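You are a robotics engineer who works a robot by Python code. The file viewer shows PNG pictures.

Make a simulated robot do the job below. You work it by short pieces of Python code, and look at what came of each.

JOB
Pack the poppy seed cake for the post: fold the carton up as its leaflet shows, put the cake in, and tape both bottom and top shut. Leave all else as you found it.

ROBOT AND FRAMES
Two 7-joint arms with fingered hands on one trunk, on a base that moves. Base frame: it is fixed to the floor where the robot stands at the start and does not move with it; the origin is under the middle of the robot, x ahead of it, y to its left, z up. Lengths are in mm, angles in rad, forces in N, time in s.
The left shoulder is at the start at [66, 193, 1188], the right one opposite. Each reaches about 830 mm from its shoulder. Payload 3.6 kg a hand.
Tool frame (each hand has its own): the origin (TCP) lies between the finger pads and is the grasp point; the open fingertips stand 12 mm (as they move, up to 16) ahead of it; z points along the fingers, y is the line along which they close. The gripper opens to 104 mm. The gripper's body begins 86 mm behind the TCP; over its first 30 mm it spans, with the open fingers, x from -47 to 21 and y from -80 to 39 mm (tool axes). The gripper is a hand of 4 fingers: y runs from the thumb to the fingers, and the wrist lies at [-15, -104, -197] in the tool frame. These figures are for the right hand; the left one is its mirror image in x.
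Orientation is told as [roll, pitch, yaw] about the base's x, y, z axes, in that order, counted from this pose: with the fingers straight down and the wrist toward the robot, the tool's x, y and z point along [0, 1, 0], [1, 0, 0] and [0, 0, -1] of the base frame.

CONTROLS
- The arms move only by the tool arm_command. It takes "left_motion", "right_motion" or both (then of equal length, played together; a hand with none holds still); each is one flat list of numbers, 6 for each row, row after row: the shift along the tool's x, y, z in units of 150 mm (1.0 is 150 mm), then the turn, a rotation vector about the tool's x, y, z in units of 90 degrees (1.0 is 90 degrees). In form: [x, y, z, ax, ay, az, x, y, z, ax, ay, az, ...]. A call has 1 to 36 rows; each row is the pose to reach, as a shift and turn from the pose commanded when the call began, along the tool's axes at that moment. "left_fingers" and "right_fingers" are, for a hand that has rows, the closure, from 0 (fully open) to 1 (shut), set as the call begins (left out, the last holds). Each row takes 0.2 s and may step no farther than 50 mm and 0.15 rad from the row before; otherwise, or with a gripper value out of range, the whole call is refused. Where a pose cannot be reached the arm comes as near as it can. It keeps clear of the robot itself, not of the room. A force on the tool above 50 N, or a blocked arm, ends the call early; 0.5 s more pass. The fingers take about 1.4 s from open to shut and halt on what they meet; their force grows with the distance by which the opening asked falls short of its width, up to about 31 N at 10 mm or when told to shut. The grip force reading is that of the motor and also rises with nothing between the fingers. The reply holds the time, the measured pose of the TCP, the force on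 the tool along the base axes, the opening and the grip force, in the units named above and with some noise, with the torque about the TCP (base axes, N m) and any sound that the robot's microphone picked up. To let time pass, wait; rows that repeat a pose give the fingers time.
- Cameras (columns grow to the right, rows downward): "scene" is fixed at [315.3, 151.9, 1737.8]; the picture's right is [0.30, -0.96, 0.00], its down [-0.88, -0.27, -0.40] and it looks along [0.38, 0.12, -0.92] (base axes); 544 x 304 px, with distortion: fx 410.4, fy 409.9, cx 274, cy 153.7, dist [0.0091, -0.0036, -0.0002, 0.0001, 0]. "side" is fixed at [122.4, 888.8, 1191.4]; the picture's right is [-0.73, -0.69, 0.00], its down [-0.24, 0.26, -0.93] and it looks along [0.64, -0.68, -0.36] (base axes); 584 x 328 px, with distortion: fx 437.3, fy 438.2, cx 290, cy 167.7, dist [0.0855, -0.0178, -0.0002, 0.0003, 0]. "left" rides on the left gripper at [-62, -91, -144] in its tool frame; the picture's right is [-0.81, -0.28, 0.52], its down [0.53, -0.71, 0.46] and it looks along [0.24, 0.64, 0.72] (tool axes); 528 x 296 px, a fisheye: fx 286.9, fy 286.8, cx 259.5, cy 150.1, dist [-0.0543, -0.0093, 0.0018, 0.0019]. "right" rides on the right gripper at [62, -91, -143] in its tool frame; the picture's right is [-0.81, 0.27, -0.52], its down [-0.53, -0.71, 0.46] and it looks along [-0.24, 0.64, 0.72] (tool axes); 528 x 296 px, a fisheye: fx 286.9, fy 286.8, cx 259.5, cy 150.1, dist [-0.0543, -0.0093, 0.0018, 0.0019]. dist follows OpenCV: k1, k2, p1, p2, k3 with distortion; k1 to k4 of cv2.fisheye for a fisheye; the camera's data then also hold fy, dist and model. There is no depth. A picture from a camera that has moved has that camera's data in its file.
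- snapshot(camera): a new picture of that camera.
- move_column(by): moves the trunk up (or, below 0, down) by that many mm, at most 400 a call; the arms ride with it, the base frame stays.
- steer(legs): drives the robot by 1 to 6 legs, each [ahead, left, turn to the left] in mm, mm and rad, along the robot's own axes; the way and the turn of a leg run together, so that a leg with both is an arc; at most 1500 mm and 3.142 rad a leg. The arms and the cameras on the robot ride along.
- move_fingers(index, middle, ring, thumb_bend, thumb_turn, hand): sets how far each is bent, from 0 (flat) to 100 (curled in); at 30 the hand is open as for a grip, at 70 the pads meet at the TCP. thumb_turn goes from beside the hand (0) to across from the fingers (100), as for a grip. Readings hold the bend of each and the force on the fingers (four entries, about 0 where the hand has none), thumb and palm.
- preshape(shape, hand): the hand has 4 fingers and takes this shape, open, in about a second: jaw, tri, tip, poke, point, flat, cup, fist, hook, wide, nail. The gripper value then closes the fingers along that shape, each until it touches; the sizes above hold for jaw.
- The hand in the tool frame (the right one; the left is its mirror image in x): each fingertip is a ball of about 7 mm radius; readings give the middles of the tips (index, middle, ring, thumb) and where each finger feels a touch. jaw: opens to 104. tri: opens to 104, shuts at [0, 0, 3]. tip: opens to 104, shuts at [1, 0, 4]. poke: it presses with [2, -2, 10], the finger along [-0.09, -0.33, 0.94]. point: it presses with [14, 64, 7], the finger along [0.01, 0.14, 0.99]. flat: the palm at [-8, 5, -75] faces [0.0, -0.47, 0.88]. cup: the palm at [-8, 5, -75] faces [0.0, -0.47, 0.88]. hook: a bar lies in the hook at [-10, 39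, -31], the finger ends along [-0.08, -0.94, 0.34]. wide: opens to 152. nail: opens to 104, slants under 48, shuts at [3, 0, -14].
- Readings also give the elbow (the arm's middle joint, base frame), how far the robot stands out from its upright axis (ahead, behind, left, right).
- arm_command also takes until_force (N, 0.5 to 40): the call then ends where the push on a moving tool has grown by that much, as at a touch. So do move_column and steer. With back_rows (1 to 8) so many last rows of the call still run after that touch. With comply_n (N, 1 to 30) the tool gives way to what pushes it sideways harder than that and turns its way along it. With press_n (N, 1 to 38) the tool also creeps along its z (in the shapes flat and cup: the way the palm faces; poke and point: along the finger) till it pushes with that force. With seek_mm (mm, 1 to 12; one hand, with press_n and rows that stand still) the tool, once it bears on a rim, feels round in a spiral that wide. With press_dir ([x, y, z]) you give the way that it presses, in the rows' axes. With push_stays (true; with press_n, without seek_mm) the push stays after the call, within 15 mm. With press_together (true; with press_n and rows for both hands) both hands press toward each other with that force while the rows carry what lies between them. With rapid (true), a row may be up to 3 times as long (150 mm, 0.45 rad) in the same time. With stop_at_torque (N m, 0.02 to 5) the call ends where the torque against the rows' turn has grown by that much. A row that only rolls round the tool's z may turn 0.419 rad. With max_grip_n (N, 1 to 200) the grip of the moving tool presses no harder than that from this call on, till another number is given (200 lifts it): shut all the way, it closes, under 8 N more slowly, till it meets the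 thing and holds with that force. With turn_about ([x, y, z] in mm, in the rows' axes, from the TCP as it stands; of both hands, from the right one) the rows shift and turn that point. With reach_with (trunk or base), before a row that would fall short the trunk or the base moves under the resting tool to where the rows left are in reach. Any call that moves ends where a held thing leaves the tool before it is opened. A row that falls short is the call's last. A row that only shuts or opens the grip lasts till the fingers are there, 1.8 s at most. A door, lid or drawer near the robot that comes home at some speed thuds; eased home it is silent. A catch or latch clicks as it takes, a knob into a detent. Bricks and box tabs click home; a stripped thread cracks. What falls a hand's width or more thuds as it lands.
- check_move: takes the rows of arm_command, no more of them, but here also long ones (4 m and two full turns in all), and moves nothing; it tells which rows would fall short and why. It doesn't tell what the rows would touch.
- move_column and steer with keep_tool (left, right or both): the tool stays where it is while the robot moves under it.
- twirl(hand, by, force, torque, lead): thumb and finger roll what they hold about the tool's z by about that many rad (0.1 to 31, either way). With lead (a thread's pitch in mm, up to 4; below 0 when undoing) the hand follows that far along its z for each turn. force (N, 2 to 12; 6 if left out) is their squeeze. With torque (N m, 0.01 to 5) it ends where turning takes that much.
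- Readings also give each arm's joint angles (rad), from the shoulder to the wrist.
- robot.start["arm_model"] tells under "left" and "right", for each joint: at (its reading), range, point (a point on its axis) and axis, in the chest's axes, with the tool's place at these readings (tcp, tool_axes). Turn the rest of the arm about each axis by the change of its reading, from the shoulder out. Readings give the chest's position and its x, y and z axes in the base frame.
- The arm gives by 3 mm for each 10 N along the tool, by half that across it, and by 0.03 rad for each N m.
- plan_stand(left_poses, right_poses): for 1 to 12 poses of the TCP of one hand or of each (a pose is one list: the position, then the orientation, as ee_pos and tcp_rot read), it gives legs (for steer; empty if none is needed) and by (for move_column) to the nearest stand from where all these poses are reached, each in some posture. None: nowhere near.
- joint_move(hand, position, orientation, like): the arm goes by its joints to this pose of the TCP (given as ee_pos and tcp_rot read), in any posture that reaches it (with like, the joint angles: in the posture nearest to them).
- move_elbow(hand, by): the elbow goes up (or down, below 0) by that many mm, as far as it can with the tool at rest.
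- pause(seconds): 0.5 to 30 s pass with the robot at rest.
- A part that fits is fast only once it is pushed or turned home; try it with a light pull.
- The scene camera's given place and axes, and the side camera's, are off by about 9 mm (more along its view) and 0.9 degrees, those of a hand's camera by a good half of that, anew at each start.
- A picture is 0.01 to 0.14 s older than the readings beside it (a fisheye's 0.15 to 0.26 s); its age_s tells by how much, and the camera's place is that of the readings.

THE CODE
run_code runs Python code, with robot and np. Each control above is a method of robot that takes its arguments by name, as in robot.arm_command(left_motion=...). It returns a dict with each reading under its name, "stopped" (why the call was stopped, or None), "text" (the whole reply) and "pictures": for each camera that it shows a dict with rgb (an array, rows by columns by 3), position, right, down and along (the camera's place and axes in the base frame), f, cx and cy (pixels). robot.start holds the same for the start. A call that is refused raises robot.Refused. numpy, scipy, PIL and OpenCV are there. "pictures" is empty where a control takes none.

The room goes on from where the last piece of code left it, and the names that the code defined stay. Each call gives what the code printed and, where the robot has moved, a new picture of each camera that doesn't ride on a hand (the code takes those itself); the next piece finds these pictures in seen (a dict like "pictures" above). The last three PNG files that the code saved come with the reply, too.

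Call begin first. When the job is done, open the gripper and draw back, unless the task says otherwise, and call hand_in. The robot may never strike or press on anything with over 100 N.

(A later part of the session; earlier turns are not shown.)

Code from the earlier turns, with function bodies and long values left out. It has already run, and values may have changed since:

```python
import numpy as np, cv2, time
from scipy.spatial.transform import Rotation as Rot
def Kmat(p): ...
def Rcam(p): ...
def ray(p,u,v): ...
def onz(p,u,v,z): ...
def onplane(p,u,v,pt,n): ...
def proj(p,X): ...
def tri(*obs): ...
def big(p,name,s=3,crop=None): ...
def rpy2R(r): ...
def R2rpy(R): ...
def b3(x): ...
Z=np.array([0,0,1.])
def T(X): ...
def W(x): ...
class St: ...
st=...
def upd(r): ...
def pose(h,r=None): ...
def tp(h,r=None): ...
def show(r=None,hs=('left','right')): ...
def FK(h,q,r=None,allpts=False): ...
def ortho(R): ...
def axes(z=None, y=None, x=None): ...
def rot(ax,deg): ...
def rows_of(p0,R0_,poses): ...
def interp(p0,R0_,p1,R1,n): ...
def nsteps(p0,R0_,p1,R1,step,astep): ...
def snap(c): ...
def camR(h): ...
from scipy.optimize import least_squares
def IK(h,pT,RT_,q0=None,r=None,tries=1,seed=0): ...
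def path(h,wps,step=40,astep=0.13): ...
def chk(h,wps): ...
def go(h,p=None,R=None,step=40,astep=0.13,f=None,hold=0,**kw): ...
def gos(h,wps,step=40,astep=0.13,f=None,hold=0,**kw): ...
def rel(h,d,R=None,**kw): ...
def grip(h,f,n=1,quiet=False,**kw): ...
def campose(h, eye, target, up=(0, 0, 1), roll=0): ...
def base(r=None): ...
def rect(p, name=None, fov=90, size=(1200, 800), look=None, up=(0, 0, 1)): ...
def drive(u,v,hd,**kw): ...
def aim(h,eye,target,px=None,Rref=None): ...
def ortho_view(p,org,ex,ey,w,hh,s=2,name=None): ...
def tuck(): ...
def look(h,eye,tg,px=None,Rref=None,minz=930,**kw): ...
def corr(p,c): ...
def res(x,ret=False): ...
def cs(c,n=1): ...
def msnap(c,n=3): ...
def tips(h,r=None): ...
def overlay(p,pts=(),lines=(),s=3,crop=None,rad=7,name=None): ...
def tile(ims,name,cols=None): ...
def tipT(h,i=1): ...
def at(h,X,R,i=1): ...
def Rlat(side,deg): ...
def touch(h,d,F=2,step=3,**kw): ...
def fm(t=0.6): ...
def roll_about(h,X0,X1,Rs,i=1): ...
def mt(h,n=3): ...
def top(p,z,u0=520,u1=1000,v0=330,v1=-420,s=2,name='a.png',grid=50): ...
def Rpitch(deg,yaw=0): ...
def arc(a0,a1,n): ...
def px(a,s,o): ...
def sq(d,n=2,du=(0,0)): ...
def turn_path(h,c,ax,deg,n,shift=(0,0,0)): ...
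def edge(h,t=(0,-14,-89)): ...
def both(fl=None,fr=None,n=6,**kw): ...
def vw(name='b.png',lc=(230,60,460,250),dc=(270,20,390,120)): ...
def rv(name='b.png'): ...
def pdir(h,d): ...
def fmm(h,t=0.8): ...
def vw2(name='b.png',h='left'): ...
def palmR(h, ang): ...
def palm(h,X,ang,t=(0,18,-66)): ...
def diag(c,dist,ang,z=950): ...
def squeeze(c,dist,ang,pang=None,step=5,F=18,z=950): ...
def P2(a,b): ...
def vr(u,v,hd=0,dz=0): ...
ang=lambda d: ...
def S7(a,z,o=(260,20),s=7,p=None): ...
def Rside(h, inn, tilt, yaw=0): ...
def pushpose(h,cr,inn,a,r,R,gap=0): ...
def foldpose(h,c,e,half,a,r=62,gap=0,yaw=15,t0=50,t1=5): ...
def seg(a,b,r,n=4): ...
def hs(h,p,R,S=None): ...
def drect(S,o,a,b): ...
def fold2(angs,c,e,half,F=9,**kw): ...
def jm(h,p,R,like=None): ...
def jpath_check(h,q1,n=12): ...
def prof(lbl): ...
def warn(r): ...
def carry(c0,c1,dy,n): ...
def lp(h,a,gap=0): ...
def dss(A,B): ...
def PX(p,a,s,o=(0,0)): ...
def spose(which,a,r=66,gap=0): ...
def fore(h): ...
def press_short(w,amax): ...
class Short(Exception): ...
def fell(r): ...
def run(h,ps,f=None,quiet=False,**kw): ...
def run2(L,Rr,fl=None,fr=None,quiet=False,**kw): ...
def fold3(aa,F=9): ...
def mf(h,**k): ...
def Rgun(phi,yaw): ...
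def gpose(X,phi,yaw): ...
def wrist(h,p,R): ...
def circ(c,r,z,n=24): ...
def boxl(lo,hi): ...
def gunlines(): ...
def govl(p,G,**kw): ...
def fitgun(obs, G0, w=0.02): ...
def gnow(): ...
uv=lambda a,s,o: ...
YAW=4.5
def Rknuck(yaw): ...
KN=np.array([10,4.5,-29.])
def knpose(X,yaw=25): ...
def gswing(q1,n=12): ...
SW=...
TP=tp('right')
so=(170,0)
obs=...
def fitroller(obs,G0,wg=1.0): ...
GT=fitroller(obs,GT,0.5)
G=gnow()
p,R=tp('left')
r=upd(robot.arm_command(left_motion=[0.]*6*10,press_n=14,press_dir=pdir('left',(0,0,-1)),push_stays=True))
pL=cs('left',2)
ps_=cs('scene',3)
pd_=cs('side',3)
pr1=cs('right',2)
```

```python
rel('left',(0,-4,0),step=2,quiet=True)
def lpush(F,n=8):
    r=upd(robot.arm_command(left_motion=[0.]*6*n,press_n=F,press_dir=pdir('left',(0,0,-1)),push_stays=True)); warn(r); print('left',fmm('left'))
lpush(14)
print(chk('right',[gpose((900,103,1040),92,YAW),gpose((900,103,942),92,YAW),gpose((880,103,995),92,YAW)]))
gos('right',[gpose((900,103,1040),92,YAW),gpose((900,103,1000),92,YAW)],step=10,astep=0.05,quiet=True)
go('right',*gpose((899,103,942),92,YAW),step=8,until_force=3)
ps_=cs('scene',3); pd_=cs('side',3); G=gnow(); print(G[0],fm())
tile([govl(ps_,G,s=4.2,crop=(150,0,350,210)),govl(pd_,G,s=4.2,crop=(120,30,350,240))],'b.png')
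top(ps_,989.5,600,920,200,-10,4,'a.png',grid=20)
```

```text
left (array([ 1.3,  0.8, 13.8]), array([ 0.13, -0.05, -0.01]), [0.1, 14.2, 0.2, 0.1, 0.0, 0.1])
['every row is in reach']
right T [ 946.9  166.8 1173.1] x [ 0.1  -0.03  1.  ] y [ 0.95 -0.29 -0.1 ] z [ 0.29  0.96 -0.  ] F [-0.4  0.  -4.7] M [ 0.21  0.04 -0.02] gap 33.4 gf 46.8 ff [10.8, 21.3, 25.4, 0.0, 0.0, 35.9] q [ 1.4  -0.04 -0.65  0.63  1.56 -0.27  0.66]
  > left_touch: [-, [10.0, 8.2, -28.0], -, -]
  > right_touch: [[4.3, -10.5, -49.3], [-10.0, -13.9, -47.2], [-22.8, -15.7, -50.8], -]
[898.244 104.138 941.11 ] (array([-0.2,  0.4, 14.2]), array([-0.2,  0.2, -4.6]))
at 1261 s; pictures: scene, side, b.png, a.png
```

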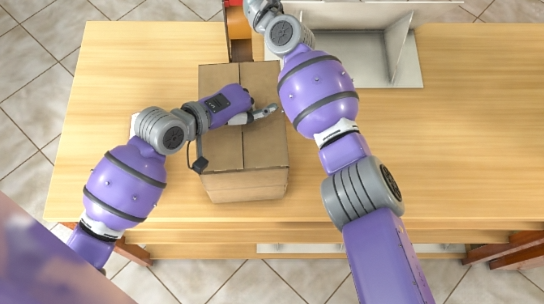

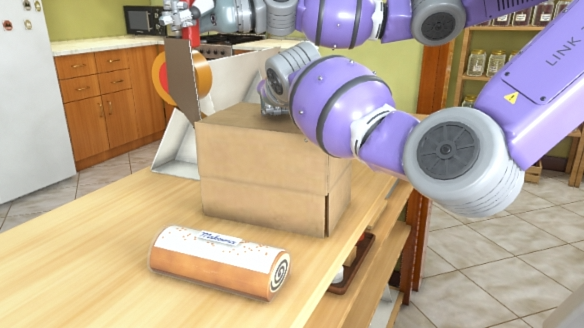

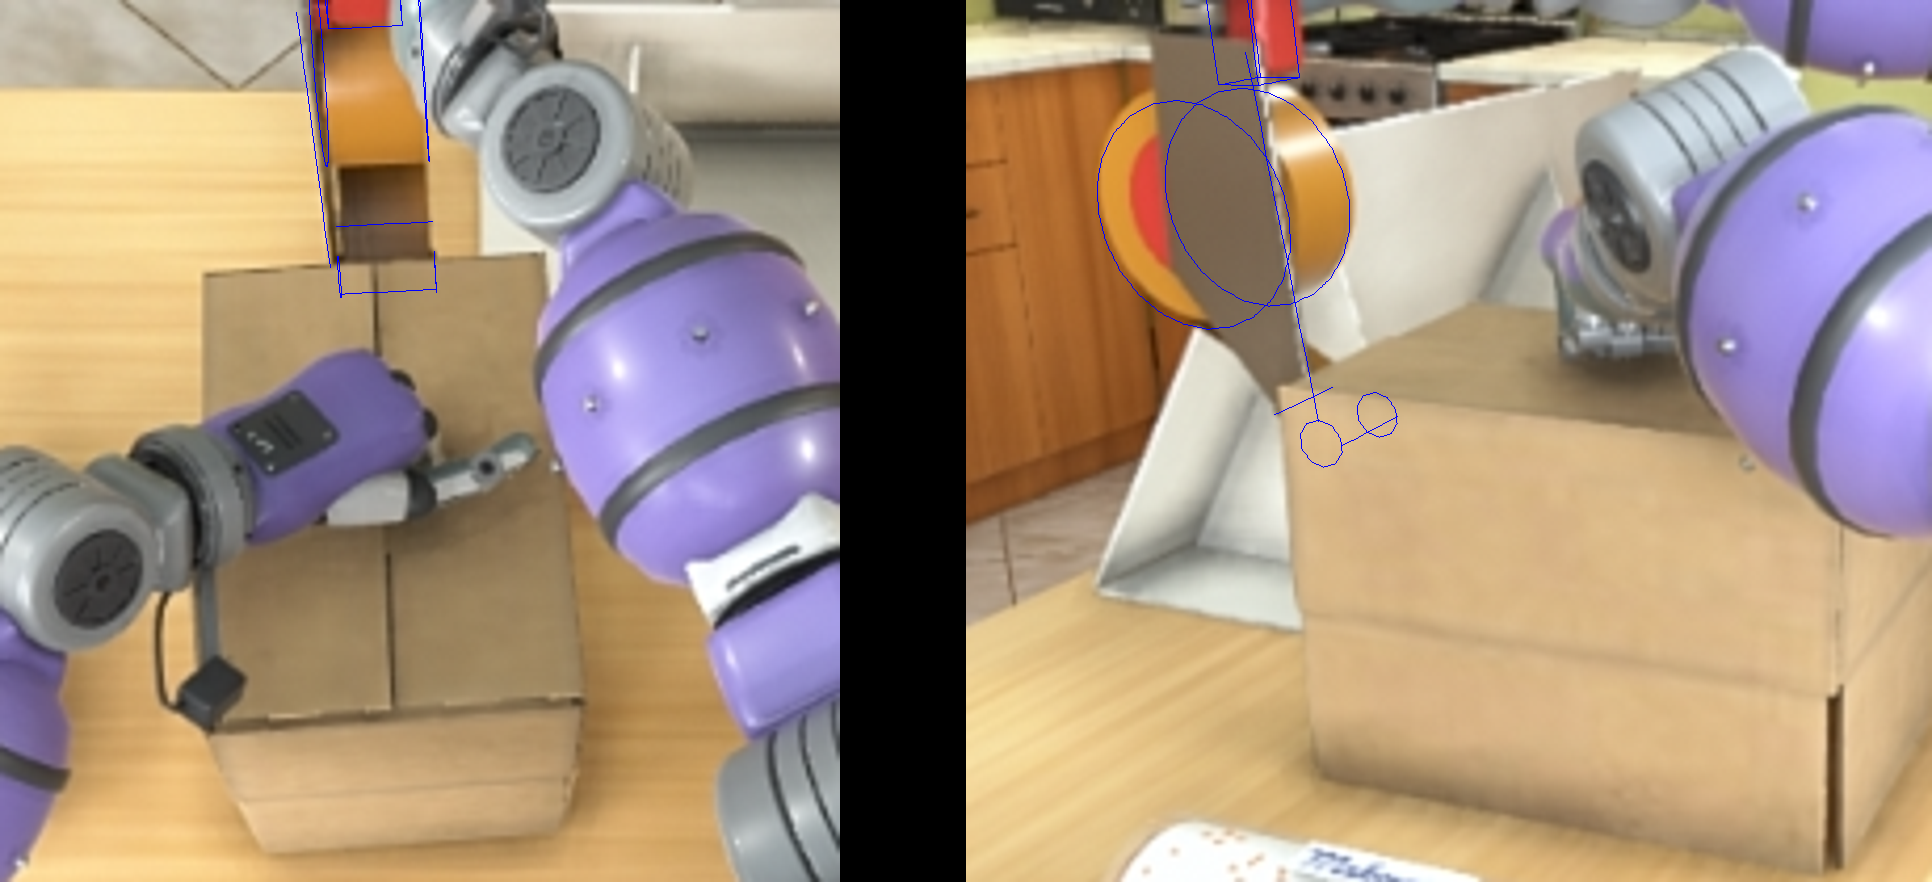

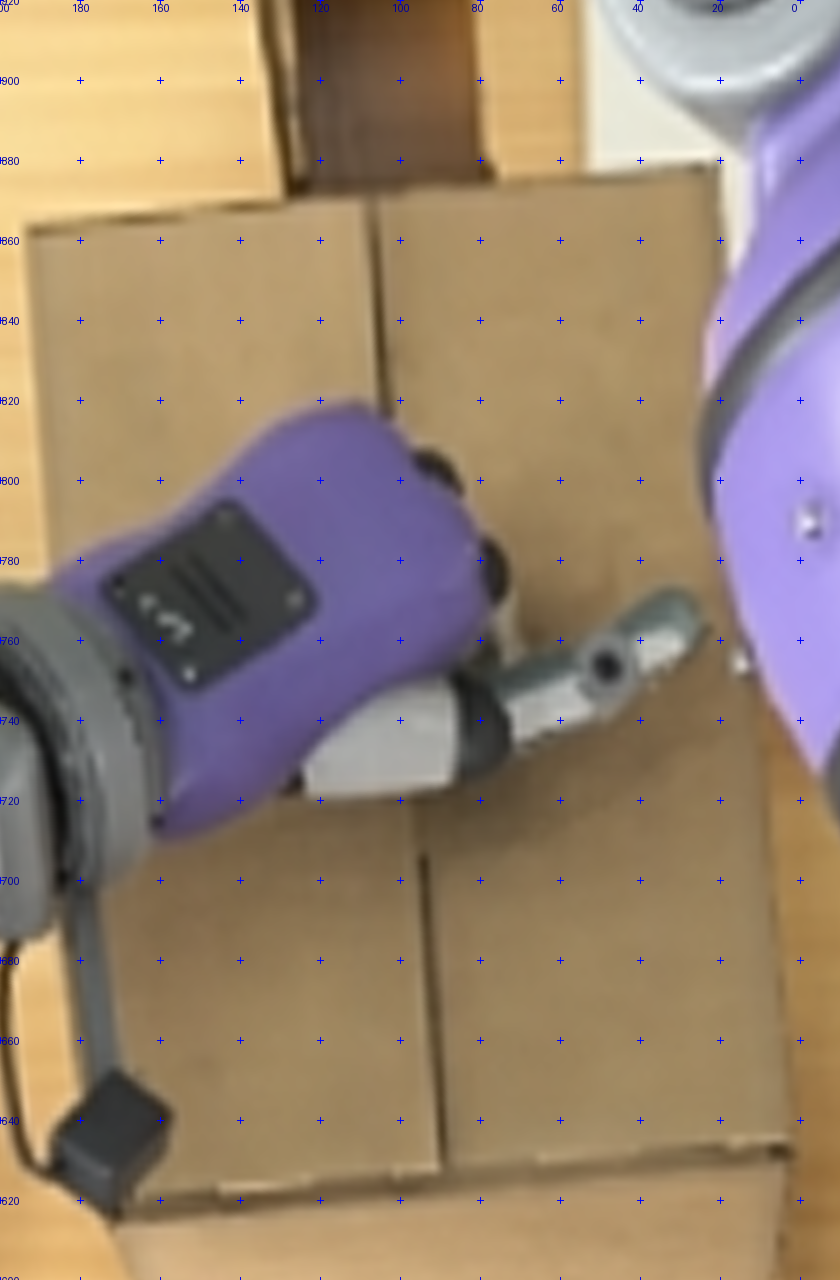

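```python
YAW=4.2; S0=np.array([873.5,107.1,0]); dS=-np.array([np.cos(np.radians(YAW)),np.sin(np.radians(YAW)),0]); lS=np.cross(dS,Z)
def SX(s,z,l=0): return S0+s*dS+l*lS+z*Z
def gp(s,z,phi,l=0): return gpose(SX(s,z,l),phi,YAW)
Wg=-4.3
def gstate(t=0.8,lab=''):
    r=upd(robot.pause(seconds=t)); G=gnow(); X=G[0]; F=T(r['right_force'])-[0,0,Wg]; phi=np.degrees(np.arctan2(G[1][2,0],G[1][:,0]@dS))
    P,R=tp('right'); M=T(r['right_moment'])-np.cross((G[0]+G[1]@[121,52,5]-P)/1000,[0,0,Wg])-np.cross((X-P)/1000,F)
    print(lab,'s %.1f l %.1f z %.1f phi %.1f | F along %.1f lat %.1f up %.1f | Mres'%((X-S0)@dS,(X-S0)@lS,X[2],phi,F@dS,F@lS,F[2]),M.round(2),'| L',T(r['left_force']).round(1),'gf',r['right_gripper_force']); warn(r)
go('right',*gp(-22,941,92),step=3,quiet=True); gstate(1.5)
r=go('right',*gp(-4,941,92),step=1.5,until_force=2.5,quiet=True); gstate()
def gviews(name='b.png'):
    global ps_,pd_
    ps_=cs('scene',2); pd_=cs('side',2); G=gnow(); tile([govl(ps_,G,s=4.2,crop=(150,0,350,210)),govl(pd_,G,s=4.2,crop=(140,30,390,240))],name)
gviews(); print(st.r['text'])
```

```text
s -21.4 l -1.2 z 940.8 phi 92.0 | F along 1.0 lat -0.5 up -0.2 | Mres [ 0.07 -0.25  0.06] | L [ 0.6  0.7 14. ] gf 47.0
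  !! stopped: stopped in row 12 (right hand): the force on the tool changed by as much as was asked; the commanded pose now lies on the row's line, as far along as the tool got
 s -3.0 l 1.1 z 941.8 phi 91.3 | F along -2.3 lat -1.2 up 0.4 | Mres [ 0.34 -0.14  0.05] | L [-0.5  0.7 14.3] gf 52.6
time: 1267.5
left_ee_pos: [698.2, 302.2, 959.8]
left_tcp_rot: [0.006, -0.427, -0.569]
left_force: [-0.7, 0.5, 14.3]
left_mean force: [-0.37, 0.11, 14.64]
left_still pressing with: 14
left_moment: [0.16, -0.05, 0.04]
left_finger_gap: 0.0
left_gripper_force: 30.8
left_shape: hook
left_bend: [100.0, 100.0, 100.0, 82.0, 13.0]
left_finger forces: [0.0, 14.5, 0.2, 0.1, 0.0, 0.1]
left_fingertips: [[-8.3, -1.2, -64.8], [9.1, -1.9, -68.2], [26.7, -4.3, -74.6], [-39.1, 52.5, -42.7]]
left_touch: [-, [9.8, 7.7, -27.7], -, -]
left_joint angles: [0.813, 0.363, -0.567, 1.564, 0.967, -0.838, -0.417]
left_elbow: [280.9, 462.7, 1040.5]
right_ee_pos: [831.7, 434.4, 1174.6]
right_tcp_rot: [1.576, 0.09, -0.002]
right_force: [2.6, -0.3, -3.9]
right_mean force: [2.42, 0.95, -4.24]
right_moment: [0.47, -0.53, 0.25]
right_finger_gap: 33.5
right_gripper_force: 52.6
right_shape: fingers
right_bend: [93.0, 93.0, 94.0, 67.0, 100.0]
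right_finger forces: [11.6, 22.4, 34.6, 0.0, 0.1, 36.9]
right_fingertips: [[5.0, -13.2, -44.8], [-8.9, -12.5, -45.7], [-23.7, -18.5, -52.9], [-19.0, -3.7, -3.6]]
right_touch: [[4.9, -9.6, -48.5], [-10.8, -13.8, -46.6], [-22.6, -14.0, -50.7], -]
right_joint angles: [1.33, 0.068, -0.815, 0.89, 1.091, -0.209, 1.29]
right_elbow: [524.3, 33.2, 1147.0]
trunk travel left (down, up): [-502.0, 34.0]
robot x, y, heading: [159.3, 125.9, 0.299]
stands out: [755.0, 260.0, 363.0, 271.0]
chest position: [175.1, 128.3, 1285.1]
chest axes: [[0.9241, 0.2829, -0.2567], [-0.2927, 0.9562, 0.0], [0.2455, 0.0752, 0.9665]]
at 1268 s; pictures: scene, side
```

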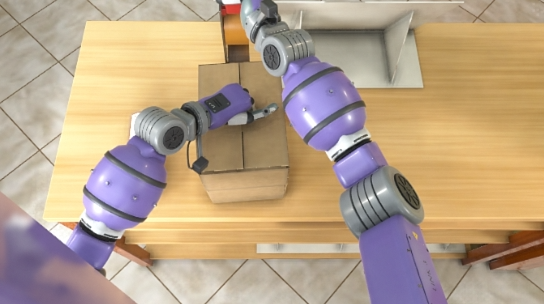

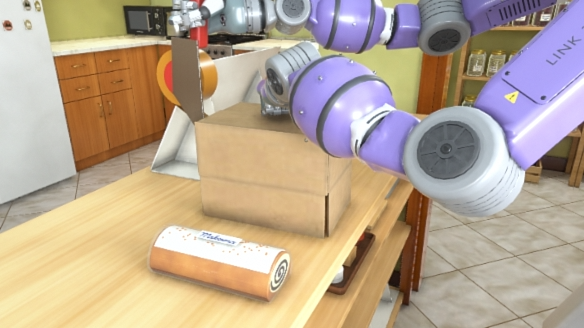

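```python
COM=np.array([121,59,5.]); Wg=-4.25
def gstate(t=1.0,lab=''):
    r=upd(robot.pause(seconds=t)); G=gnow(); X=G[0]; F=T(r['right_mean force'])-[0,0,Wg]; phi=np.degrees(np.arctan2(G[1][2,0],G[1][:,0]@dS))
    P,R=tp('right'); M=T(r['right_moment'])-np.cross((G[0]+G[1]@COM-P)/1000,[0,0,Wg]); rr=(X-P)/1000
    A=np.array([[1,0],[0,1],[np.cross(rr,dS)@lS*12,np.cross(rr,Z)@lS*12]]); f=np.linalg.lstsq(A,np.array([F@dS,F[2],M@lS*12]),rcond=None)[0]
    Mr=M-np.cross(rr,f[0]*dS+f[1]*Z)
    print(lab,'s %.1f l %.1f z %.1f phi %.1f | along %.1f up %.1f (raw %.1f %.1f lat %.1f) Mroll %.2f Myaw %.2f'%((X-S0)@dS,(X-S0)@lS,X[2],phi,f[0],f[1],F@dS,F[2],F@lS,Mr@dS,Mr[2]),'| L',T(r['left_mean force']).round(1),'gf',r['right_gripper_force']); warn(r); return f
def gviews(name='b.png',ov=True):
    global ps_,pd_
    ps_=cs('scene',2); pd_=cs('side',2); G=gnow(); o=(lambda p,**k:govl(p,G,**k)) if ov else overlay
    tile([o(ps_,s=4.2,crop=(150,0,350,210)),o(pd_,s=4.2,crop=(140,30,375,240))],name)
gstate()
go('right',*gp(3,941,92),step=1.5,quiet=True); gstate()
for z in (944,948,953): go('right',*gp(3,z,92),step=2,quiet=True); gstate()
gviews()
```

```text
s -2.9 l 1.0 z 941.8 phi 91.3 | along -3.1 up 0.2 (raw -3.0 0.2 lat -0.1) Mroll -0.01 Myaw 0.05 | L [-0.9  0.1 14.6] gf 52.5
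  !! heard: rip
 s 0.6 l -0.2 z 941.0 phi 91.5 | along -4.1 up 0.0 (raw -3.8 0.1 lat 0.2) Mroll 0.04 Myaw 0.03 | L [-0.6  0.4 14.6] gf 55.8
 s 0.5 l 1.7 z 942.4 phi 91.6 | along -4.6 up 0.4 (raw -4.5 0.4 lat -0.1) Mroll -0.02 Myaw 0.05 | L [-1.2  0.  14.7] gf 57.1
 s 2.3 l 0.5 z 948.5 phi 91.9 | along -4.6 up -0.2 (raw -4.8 -0.3 lat 0.1) Mroll -0.06 Myaw 0.07 | L [-1.   0.1 14.9] gf 58.1
  !! heard: rip
 s 4.3 l -0.8 z 951.9 phi 92.3 | along -5.0 up -0.1 (raw -4.6 -0.0 lat 0.2) Mroll -0.06 Myaw 0.08 | L [-0.9  0.1 14.7] gf 58.9
at 1276 s; pictures: scene, side, b.png
```

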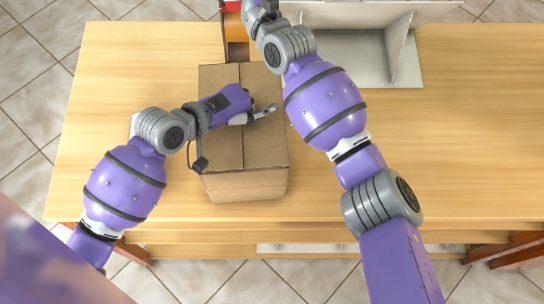

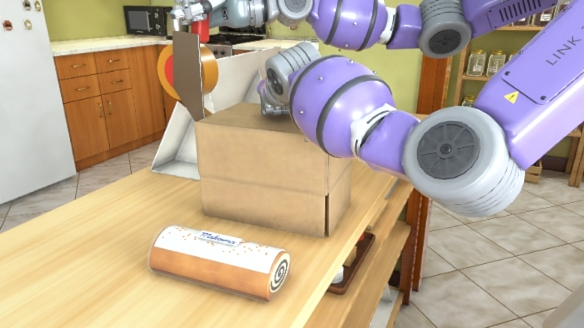

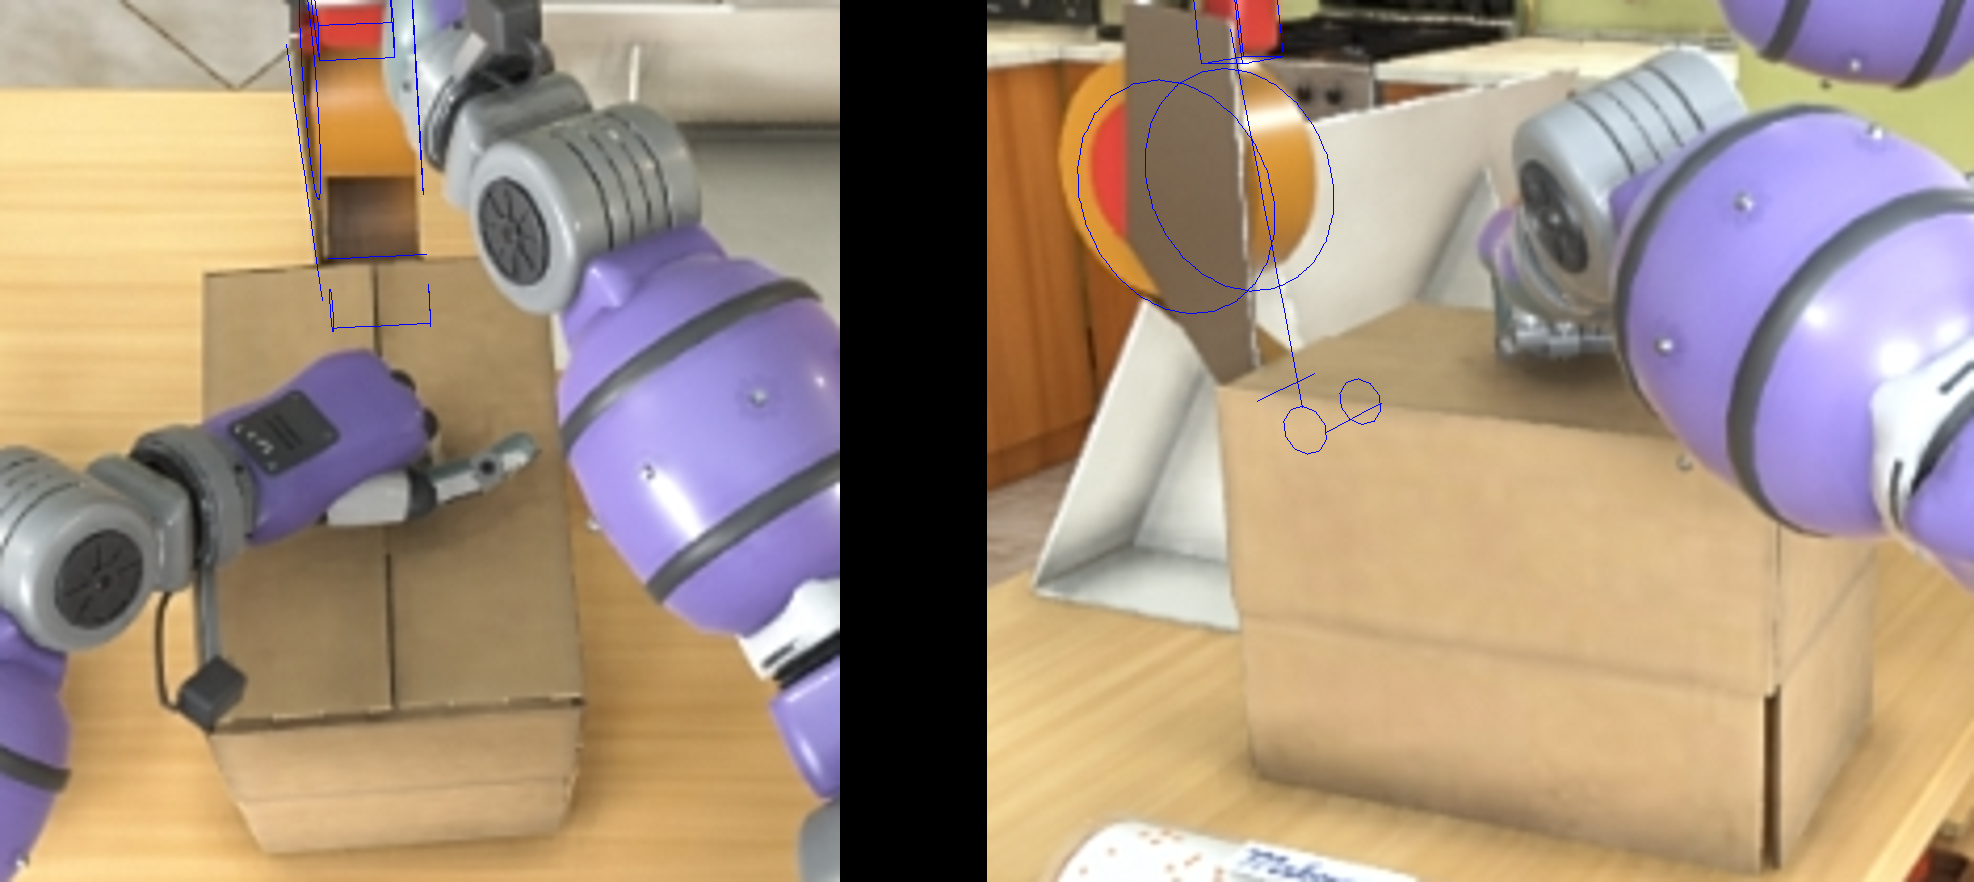

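```python
r=go('right',*gp(3,980,91),step=3,quiet=True); gstate()
for z in (985,989,992,995,997,999,1000.5,1002,1003.5):
    go('right',*gp(5,z,90),step=2,quiet=True); f=gstate(0.6)
    if z>990 and f[0]>-1.2: break
gviews(ov=False)
```

```text
!! heard: rip
 s 2.4 l -0.3 z 981.6 phi 91.1 | along -3.8 up -0.4 (raw -3.7 -0.3 lat -0.0) Mroll 0.03 Myaw 0.03 | L [-0.7  0.1 14.7] gf 56.5
 s 2.9 l -1.0 z 984.2 phi 89.8 | along -4.4 up 0.1 (raw -4.0 0.2 lat 0.1) Mroll -0.03 Myaw 0.05 | L [-1.   0.  15.1] gf 58.1
 s 5.5 l -1.2 z 990.3 phi 89.9 | along -4.9 up 2.3 (raw -4.7 2.3 lat 0.4) Mroll -0.05 Myaw 0.03 | L [-0.5 -0.1 14.9] gf 59.3
  !! heard: rip
 s 5.3 l -1.6 z 992.2 phi 90.3 | along -4.3 up 2.4 (raw -4.1 2.5 lat 0.3) Mroll -0.02 Myaw 0.05 | L [-0.3  0.6 14.6] gf 57.5
 s 6.8 l 1.6 z 995.0 phi 90.4 | along -3.2 up 2.6 (raw -2.9 2.7 lat -0.4) Mroll 0.08 Myaw 0.04 | L [-0.4  0.2 14.5] gf 54.2
 s 6.7 l 1.8 z 996.5 phi 90.4 | along -2.6 up 1.4 (raw -2.4 1.5 lat 0.4) Mroll -0.01 Myaw 0.02 | L [-0.3 -0.4 14.2] gf 54.0
 s 7.0 l 0.9 z 999.9 phi 90.4 | along -1.9 up 1.2 (raw -1.6 1.3 lat -0.5) Mroll -0.01 Myaw -0.01 | L [-0.3  0.2 13.9] gf 52.1
 s 4.9 l -0.9 z 999.3 phi 90.0 | along -1.2 up 0.8 (raw -1.2 0.8 lat 0.1) Mroll -0.02 Myaw -0.03 | L [-0.6  0.4 14.3] gf 51.5
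 s 6.3 l 1.6 z 1001.8 phi 90.1 | along -0.7 up 0.7 (raw -0.4 0.8 lat -0.1) Mroll 0.02 Myaw -0.00 | L [-0.6  0.7 14.3] gf 50.2
at 1291 s; pictures: scene, side, b.png
```

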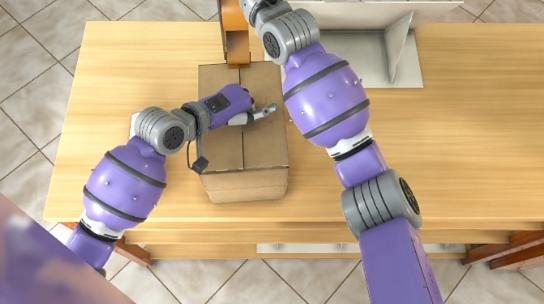

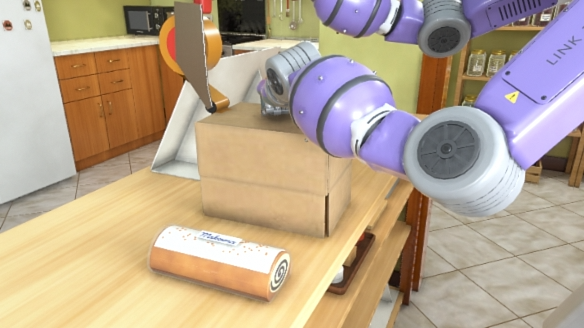

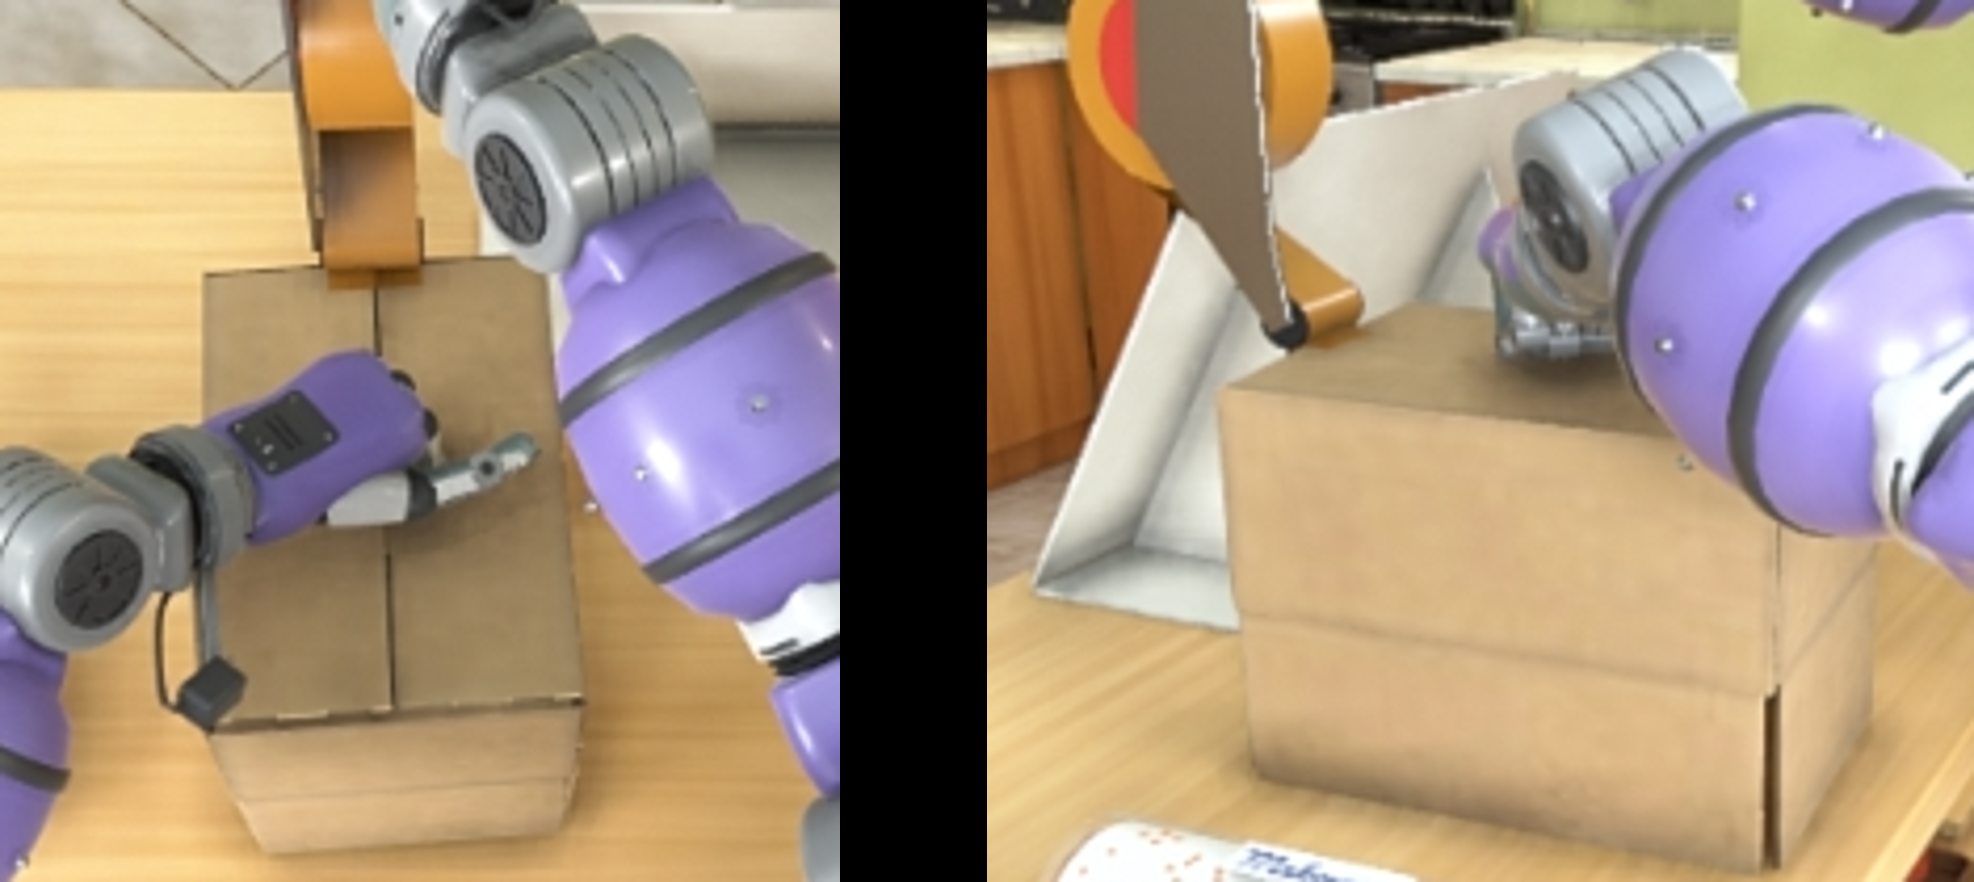

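```python
import inspect
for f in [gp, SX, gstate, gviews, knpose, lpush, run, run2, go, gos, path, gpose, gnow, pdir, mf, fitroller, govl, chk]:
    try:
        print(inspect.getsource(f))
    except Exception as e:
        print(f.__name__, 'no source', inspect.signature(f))
gstate()
```

```text
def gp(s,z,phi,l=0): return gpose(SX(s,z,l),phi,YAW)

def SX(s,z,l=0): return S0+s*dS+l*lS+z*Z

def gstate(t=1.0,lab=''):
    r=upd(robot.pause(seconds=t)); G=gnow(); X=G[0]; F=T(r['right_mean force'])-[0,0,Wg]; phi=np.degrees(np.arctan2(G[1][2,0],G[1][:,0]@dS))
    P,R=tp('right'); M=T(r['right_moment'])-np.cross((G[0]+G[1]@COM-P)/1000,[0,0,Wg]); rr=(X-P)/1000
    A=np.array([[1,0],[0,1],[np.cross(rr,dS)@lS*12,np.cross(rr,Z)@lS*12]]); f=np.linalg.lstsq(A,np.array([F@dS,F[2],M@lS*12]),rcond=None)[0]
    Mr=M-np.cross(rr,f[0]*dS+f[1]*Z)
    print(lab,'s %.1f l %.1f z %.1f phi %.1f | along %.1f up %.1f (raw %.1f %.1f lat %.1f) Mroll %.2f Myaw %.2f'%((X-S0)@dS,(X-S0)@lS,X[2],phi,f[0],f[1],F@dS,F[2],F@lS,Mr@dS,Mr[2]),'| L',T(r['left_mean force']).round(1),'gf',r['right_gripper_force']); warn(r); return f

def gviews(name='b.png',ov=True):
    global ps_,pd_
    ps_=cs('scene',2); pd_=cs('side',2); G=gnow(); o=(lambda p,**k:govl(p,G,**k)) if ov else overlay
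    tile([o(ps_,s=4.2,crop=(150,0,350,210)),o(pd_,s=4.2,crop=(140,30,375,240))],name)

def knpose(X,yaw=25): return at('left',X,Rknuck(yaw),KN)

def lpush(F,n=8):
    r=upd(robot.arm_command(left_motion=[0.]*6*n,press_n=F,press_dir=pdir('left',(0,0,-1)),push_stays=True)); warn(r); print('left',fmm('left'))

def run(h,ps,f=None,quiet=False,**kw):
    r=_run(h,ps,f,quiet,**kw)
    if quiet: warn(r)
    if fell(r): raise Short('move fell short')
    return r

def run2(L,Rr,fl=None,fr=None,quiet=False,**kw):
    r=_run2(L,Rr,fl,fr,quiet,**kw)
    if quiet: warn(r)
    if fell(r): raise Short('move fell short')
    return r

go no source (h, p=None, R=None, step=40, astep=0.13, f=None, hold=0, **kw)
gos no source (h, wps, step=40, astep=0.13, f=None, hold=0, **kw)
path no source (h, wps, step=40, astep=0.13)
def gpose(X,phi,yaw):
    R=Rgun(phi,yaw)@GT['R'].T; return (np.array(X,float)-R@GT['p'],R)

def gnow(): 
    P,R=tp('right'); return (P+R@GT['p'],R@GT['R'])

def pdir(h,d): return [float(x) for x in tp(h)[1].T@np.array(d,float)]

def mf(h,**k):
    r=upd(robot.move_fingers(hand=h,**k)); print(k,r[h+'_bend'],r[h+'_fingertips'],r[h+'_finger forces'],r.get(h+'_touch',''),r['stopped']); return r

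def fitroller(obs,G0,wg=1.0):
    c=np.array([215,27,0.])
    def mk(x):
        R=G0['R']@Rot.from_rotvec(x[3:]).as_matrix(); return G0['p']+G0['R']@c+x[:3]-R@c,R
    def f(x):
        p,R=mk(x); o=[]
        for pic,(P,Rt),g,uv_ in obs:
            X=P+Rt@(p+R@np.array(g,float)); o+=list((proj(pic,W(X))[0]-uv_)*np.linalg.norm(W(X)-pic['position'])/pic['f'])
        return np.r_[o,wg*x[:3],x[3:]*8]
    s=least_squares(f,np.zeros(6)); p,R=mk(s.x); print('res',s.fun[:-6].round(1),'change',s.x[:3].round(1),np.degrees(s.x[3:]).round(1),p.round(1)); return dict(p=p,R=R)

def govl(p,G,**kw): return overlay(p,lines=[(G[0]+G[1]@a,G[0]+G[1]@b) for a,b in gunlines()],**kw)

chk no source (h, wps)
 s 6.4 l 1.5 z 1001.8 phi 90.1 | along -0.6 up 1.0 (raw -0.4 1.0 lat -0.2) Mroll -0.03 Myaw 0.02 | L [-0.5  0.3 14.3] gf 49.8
at 1292 s; pictures: scene, side
```

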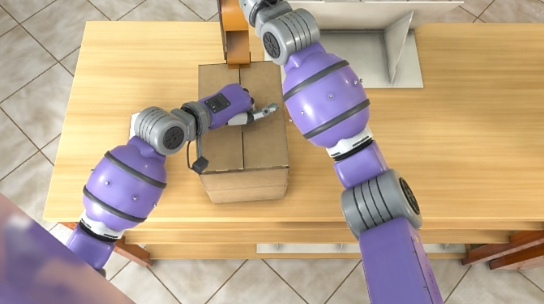

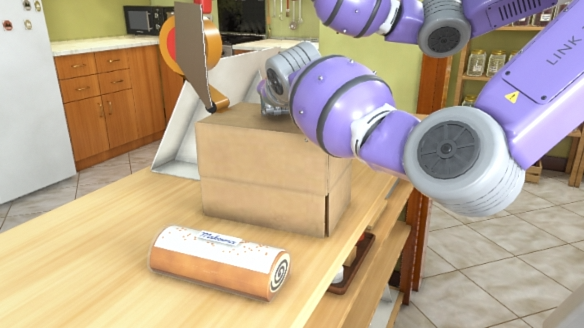

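```python
gviews()
print(GT, Wg, COM)
print(sorted(st.r.keys()))
print(KN, tp('left'))
```

```text
{'p': array([-233.881,   -5.182,  -73.389]), 'R': array([[ 0.998,  0.059, -0.036],
       [-0.068,  0.929, -0.364],
       [ 0.012,  0.365,  0.931]])} -4.25 [121.  59.   5.]
['chest axes', 'chest position', 'left_bend', 'left_ee_pos', 'left_elbow', 'left_finger forces', 'left_finger_gap', 'left_fingertips', 'left_force', 'left_gripper_force', 'left_joint angles', 'left_mean force', 'left_moment', 'left_shape', 'left_still pressing with', 'left_tcp_rot', 'left_touch', 'pictures', 'right_bend', 'right_ee_pos', 'right_elbow', 'right_finger forces', 'right_finger_gap', 'right_fingertips', 'right_force', 'right_gripper_force', 'right_joint angles', 'right_mean force', 'right_moment', 'right_shape', 'right_tcp_rot', 'right_touch', 'robot x, y, heading', 'stands out', 'stopped', 'text', 'time', 'trunk travel left (down, up)']
[ 10.    4.5 -29. ] (array([756.077,  82.561, 959.8  ]), array([[ 0.763,  0.587,  0.27 ],
       [ 0.646, -0.696, -0.313],
       [ 0.005,  0.413, -0.911]]))
at 1292 s; pictures: b.png
```

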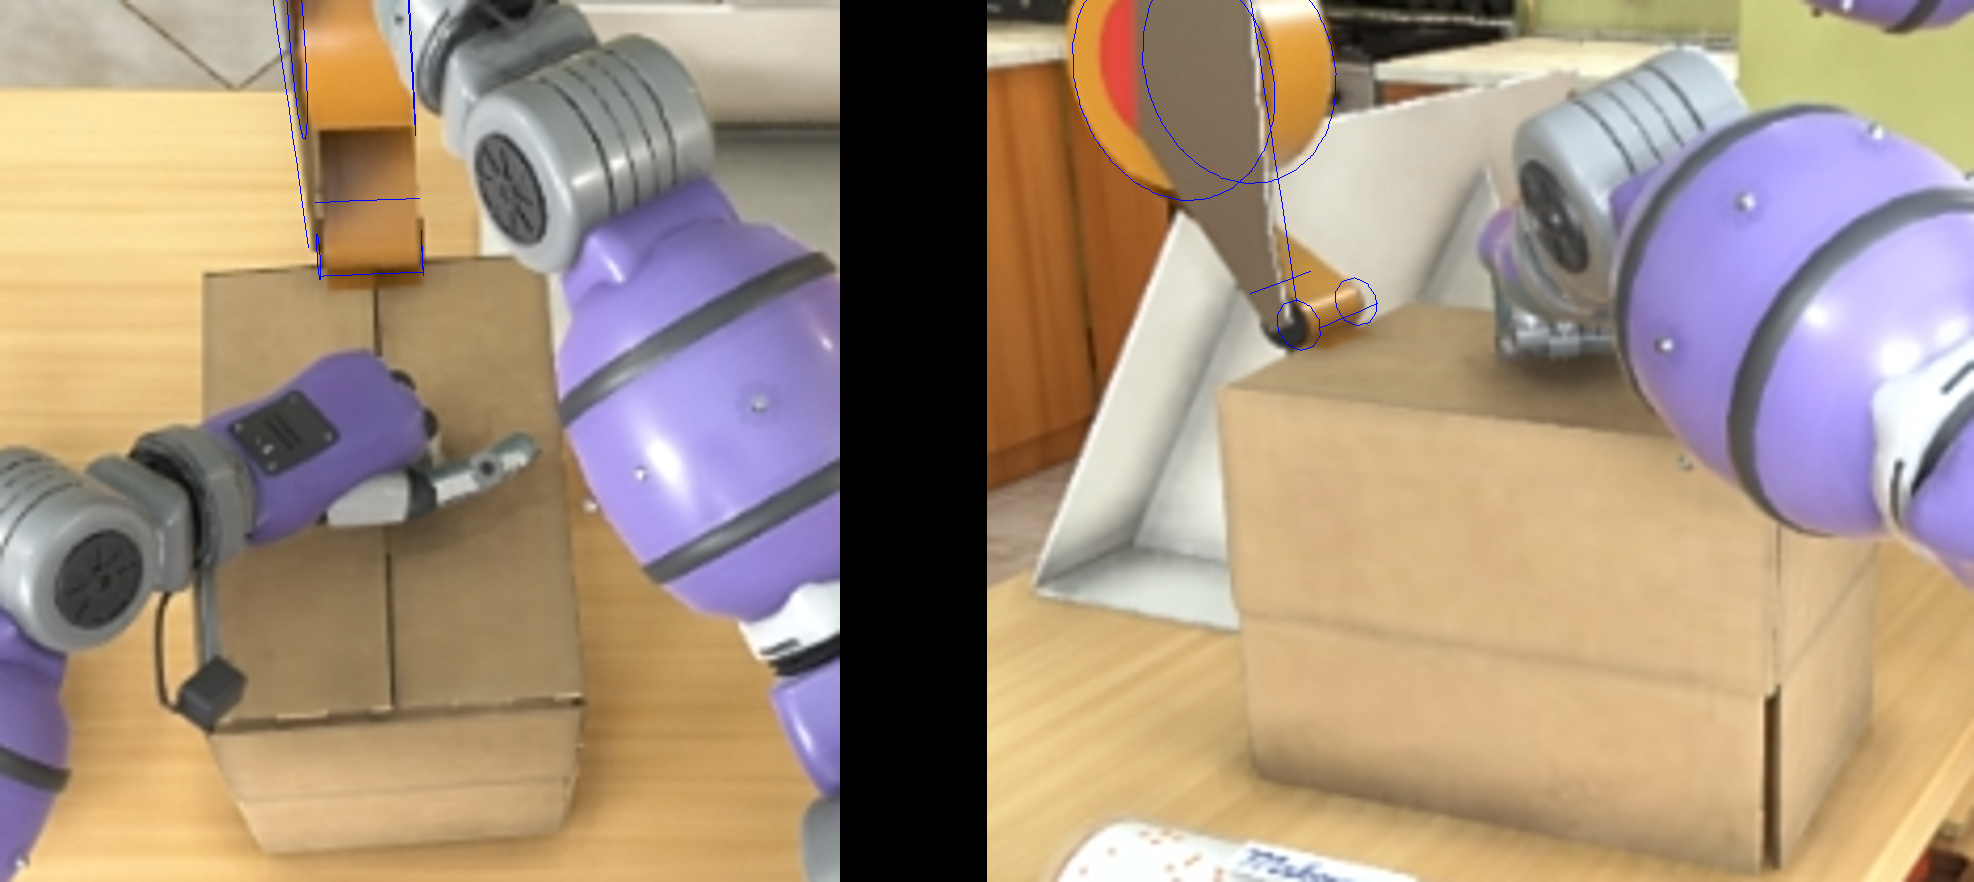

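```python
for z in (1001,1000,999,998,997):
    gos('right',[gp(7,z,90)],quiet=True) if False else run('right',[gp(7,z,90)]*2,quiet=True)
    f=gstate(lab='z%g'%z)
    if f[1]>6: break
ZC=z
```

```text
z1001 s 4.8 l -1.9 z 1001.7 phi 90.0 | along -0.5 up 0.7 (raw -0.3 0.8 lat -0.1) Mroll 0.04 Myaw 0.02 | L [-0.   0.1 13.8] gf 49.7
z1000 s 6.7 l -0.1 z 999.4 phi 89.4 | along -1.9 up 1.5 (raw -1.2 1.6 lat -0.3) Mroll 0.11 Myaw 0.02 | L [-0.4  0.1 14.3] gf 51.5
z999 s 6.0 l -1.8 z 998.2 phi 89.8 | along -1.9 up 1.0 (raw -1.7 1.1 lat -0.2) Mroll 0.06 Myaw 0.01 | L [-0.5  0.1 14.2] gf 52.5
z998 s 6.7 l 0.2 z 998.2 phi 90.1 | along -2.2 up 1.8 (raw -1.8 1.9 lat -0.4) Mroll 0.05 Myaw -0.03 | L [-0.6  0.1 14.4] gf 52.8
z997 s 7.2 l 0.5 z 998.8 phi 90.0 | along -2.7 up 3.2 (raw -2.4 3.2 lat 0.3) Mroll -0.01 Myaw 0.00 | L [-0.2 -0.2 14.3] gf 53.0
at 1299 s; pictures: scene, side
```

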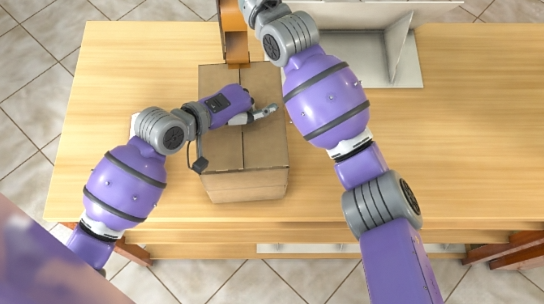

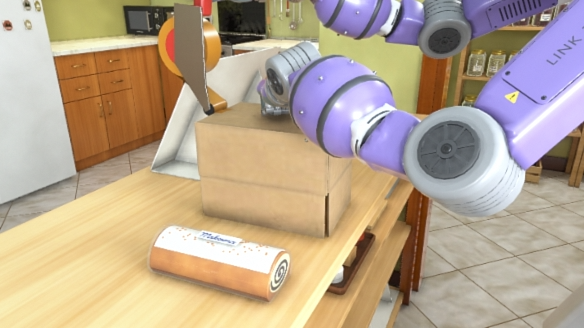

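```python
run('right',[gp(7,999,90),gp(9,1000,90),gp(12,1000.5,90),gp(15,1000.5,90)],quiet=True); gstate(lab='15')
run('right',[gp(18,1000.5,90),gp(22,1000.5,90)],quiet=True); gstate(lab='22')
gviews()
```

```text
15 s 12.4 l -0.1 z 1001.3 phi 89.4 | along -3.7 up 3.2 (raw -3.3 3.3 lat 0.1) Mroll -0.09 Myaw -0.06 | L [-0.3 -0.1 14.5] gf 56.1
22 s 18.9 l 1.7 z 999.9 phi 89.2 | along -5.3 up 5.0 (raw -4.6 5.1 lat 0.0) Mroll -0.01 Myaw 0.00 | L [-0.4  0.4 14.4] gf 60.0
at 1304 s; pictures: scene, side, b.png
```

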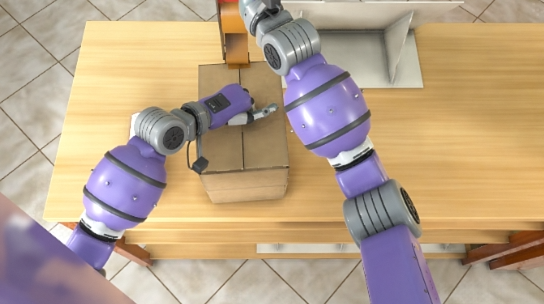

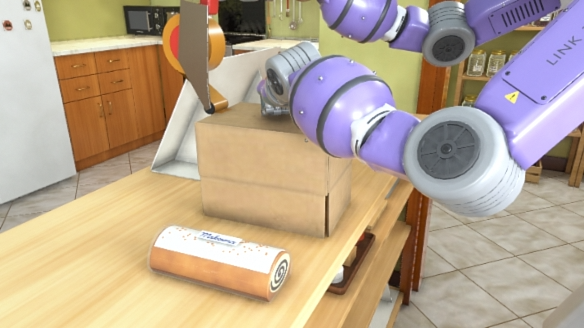

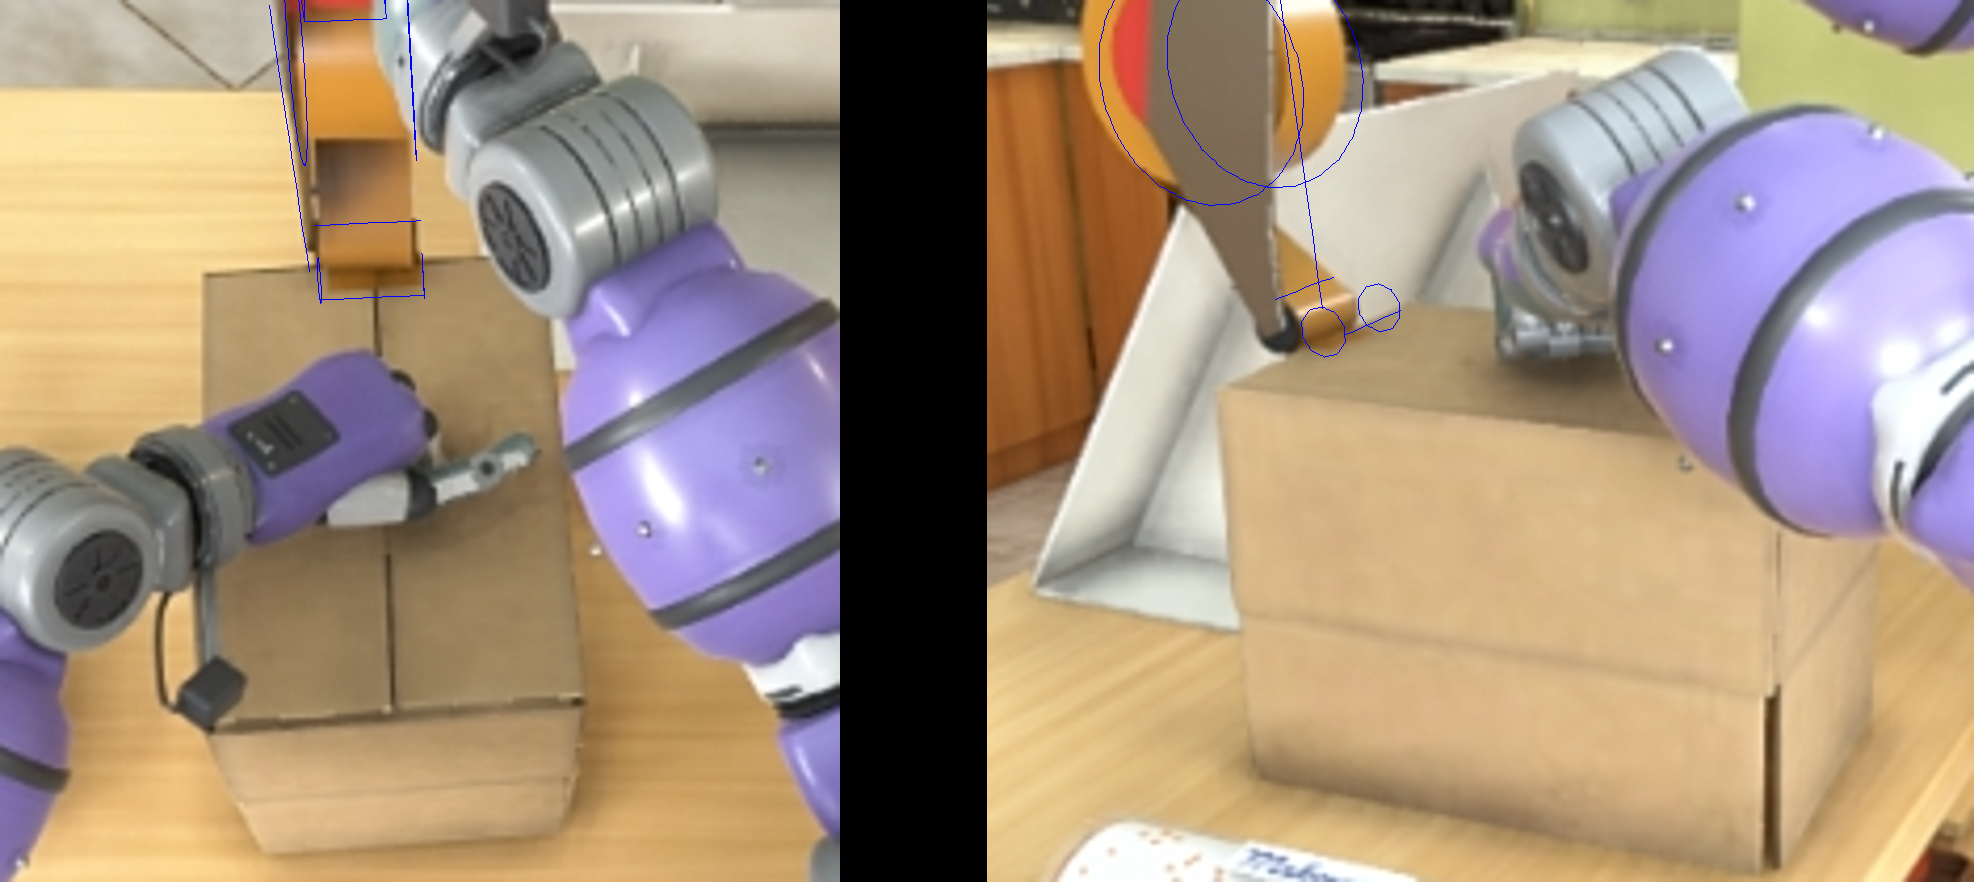

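```python
run('right',[gp(16,1000.5,90),gp(10,1001,90),gp(6,1002,90),gp(5,1004,90),gp(5,1005,90)],quiet=True); gstate(lab='up')
run('right',[gp(9,1005,90),gp(13,1005,90),gp(17,1004.5,90),gp(21,1004,90)],quiet=True); gstate(lab='21')
gviews()
```

```text
up s 14.5 l 1.6 z 1003.5 phi 92.1 | along -0.1 up 0.1 (raw 0.1 0.2 lat 0.2) Mroll 0.01 Myaw -0.01 | L [-0.8  0.2 13.5] gf 50.0
21 s 19.2 l -1.2 z 1003.7 phi 89.8 | along -0.2 up 0.4 (raw -0.2 0.4 lat -0.1) Mroll -0.07 Myaw -0.02 | L [-0.5  0.5 14.2] gf 48.7
at 1308 s; pictures: scene, side, b.png
```

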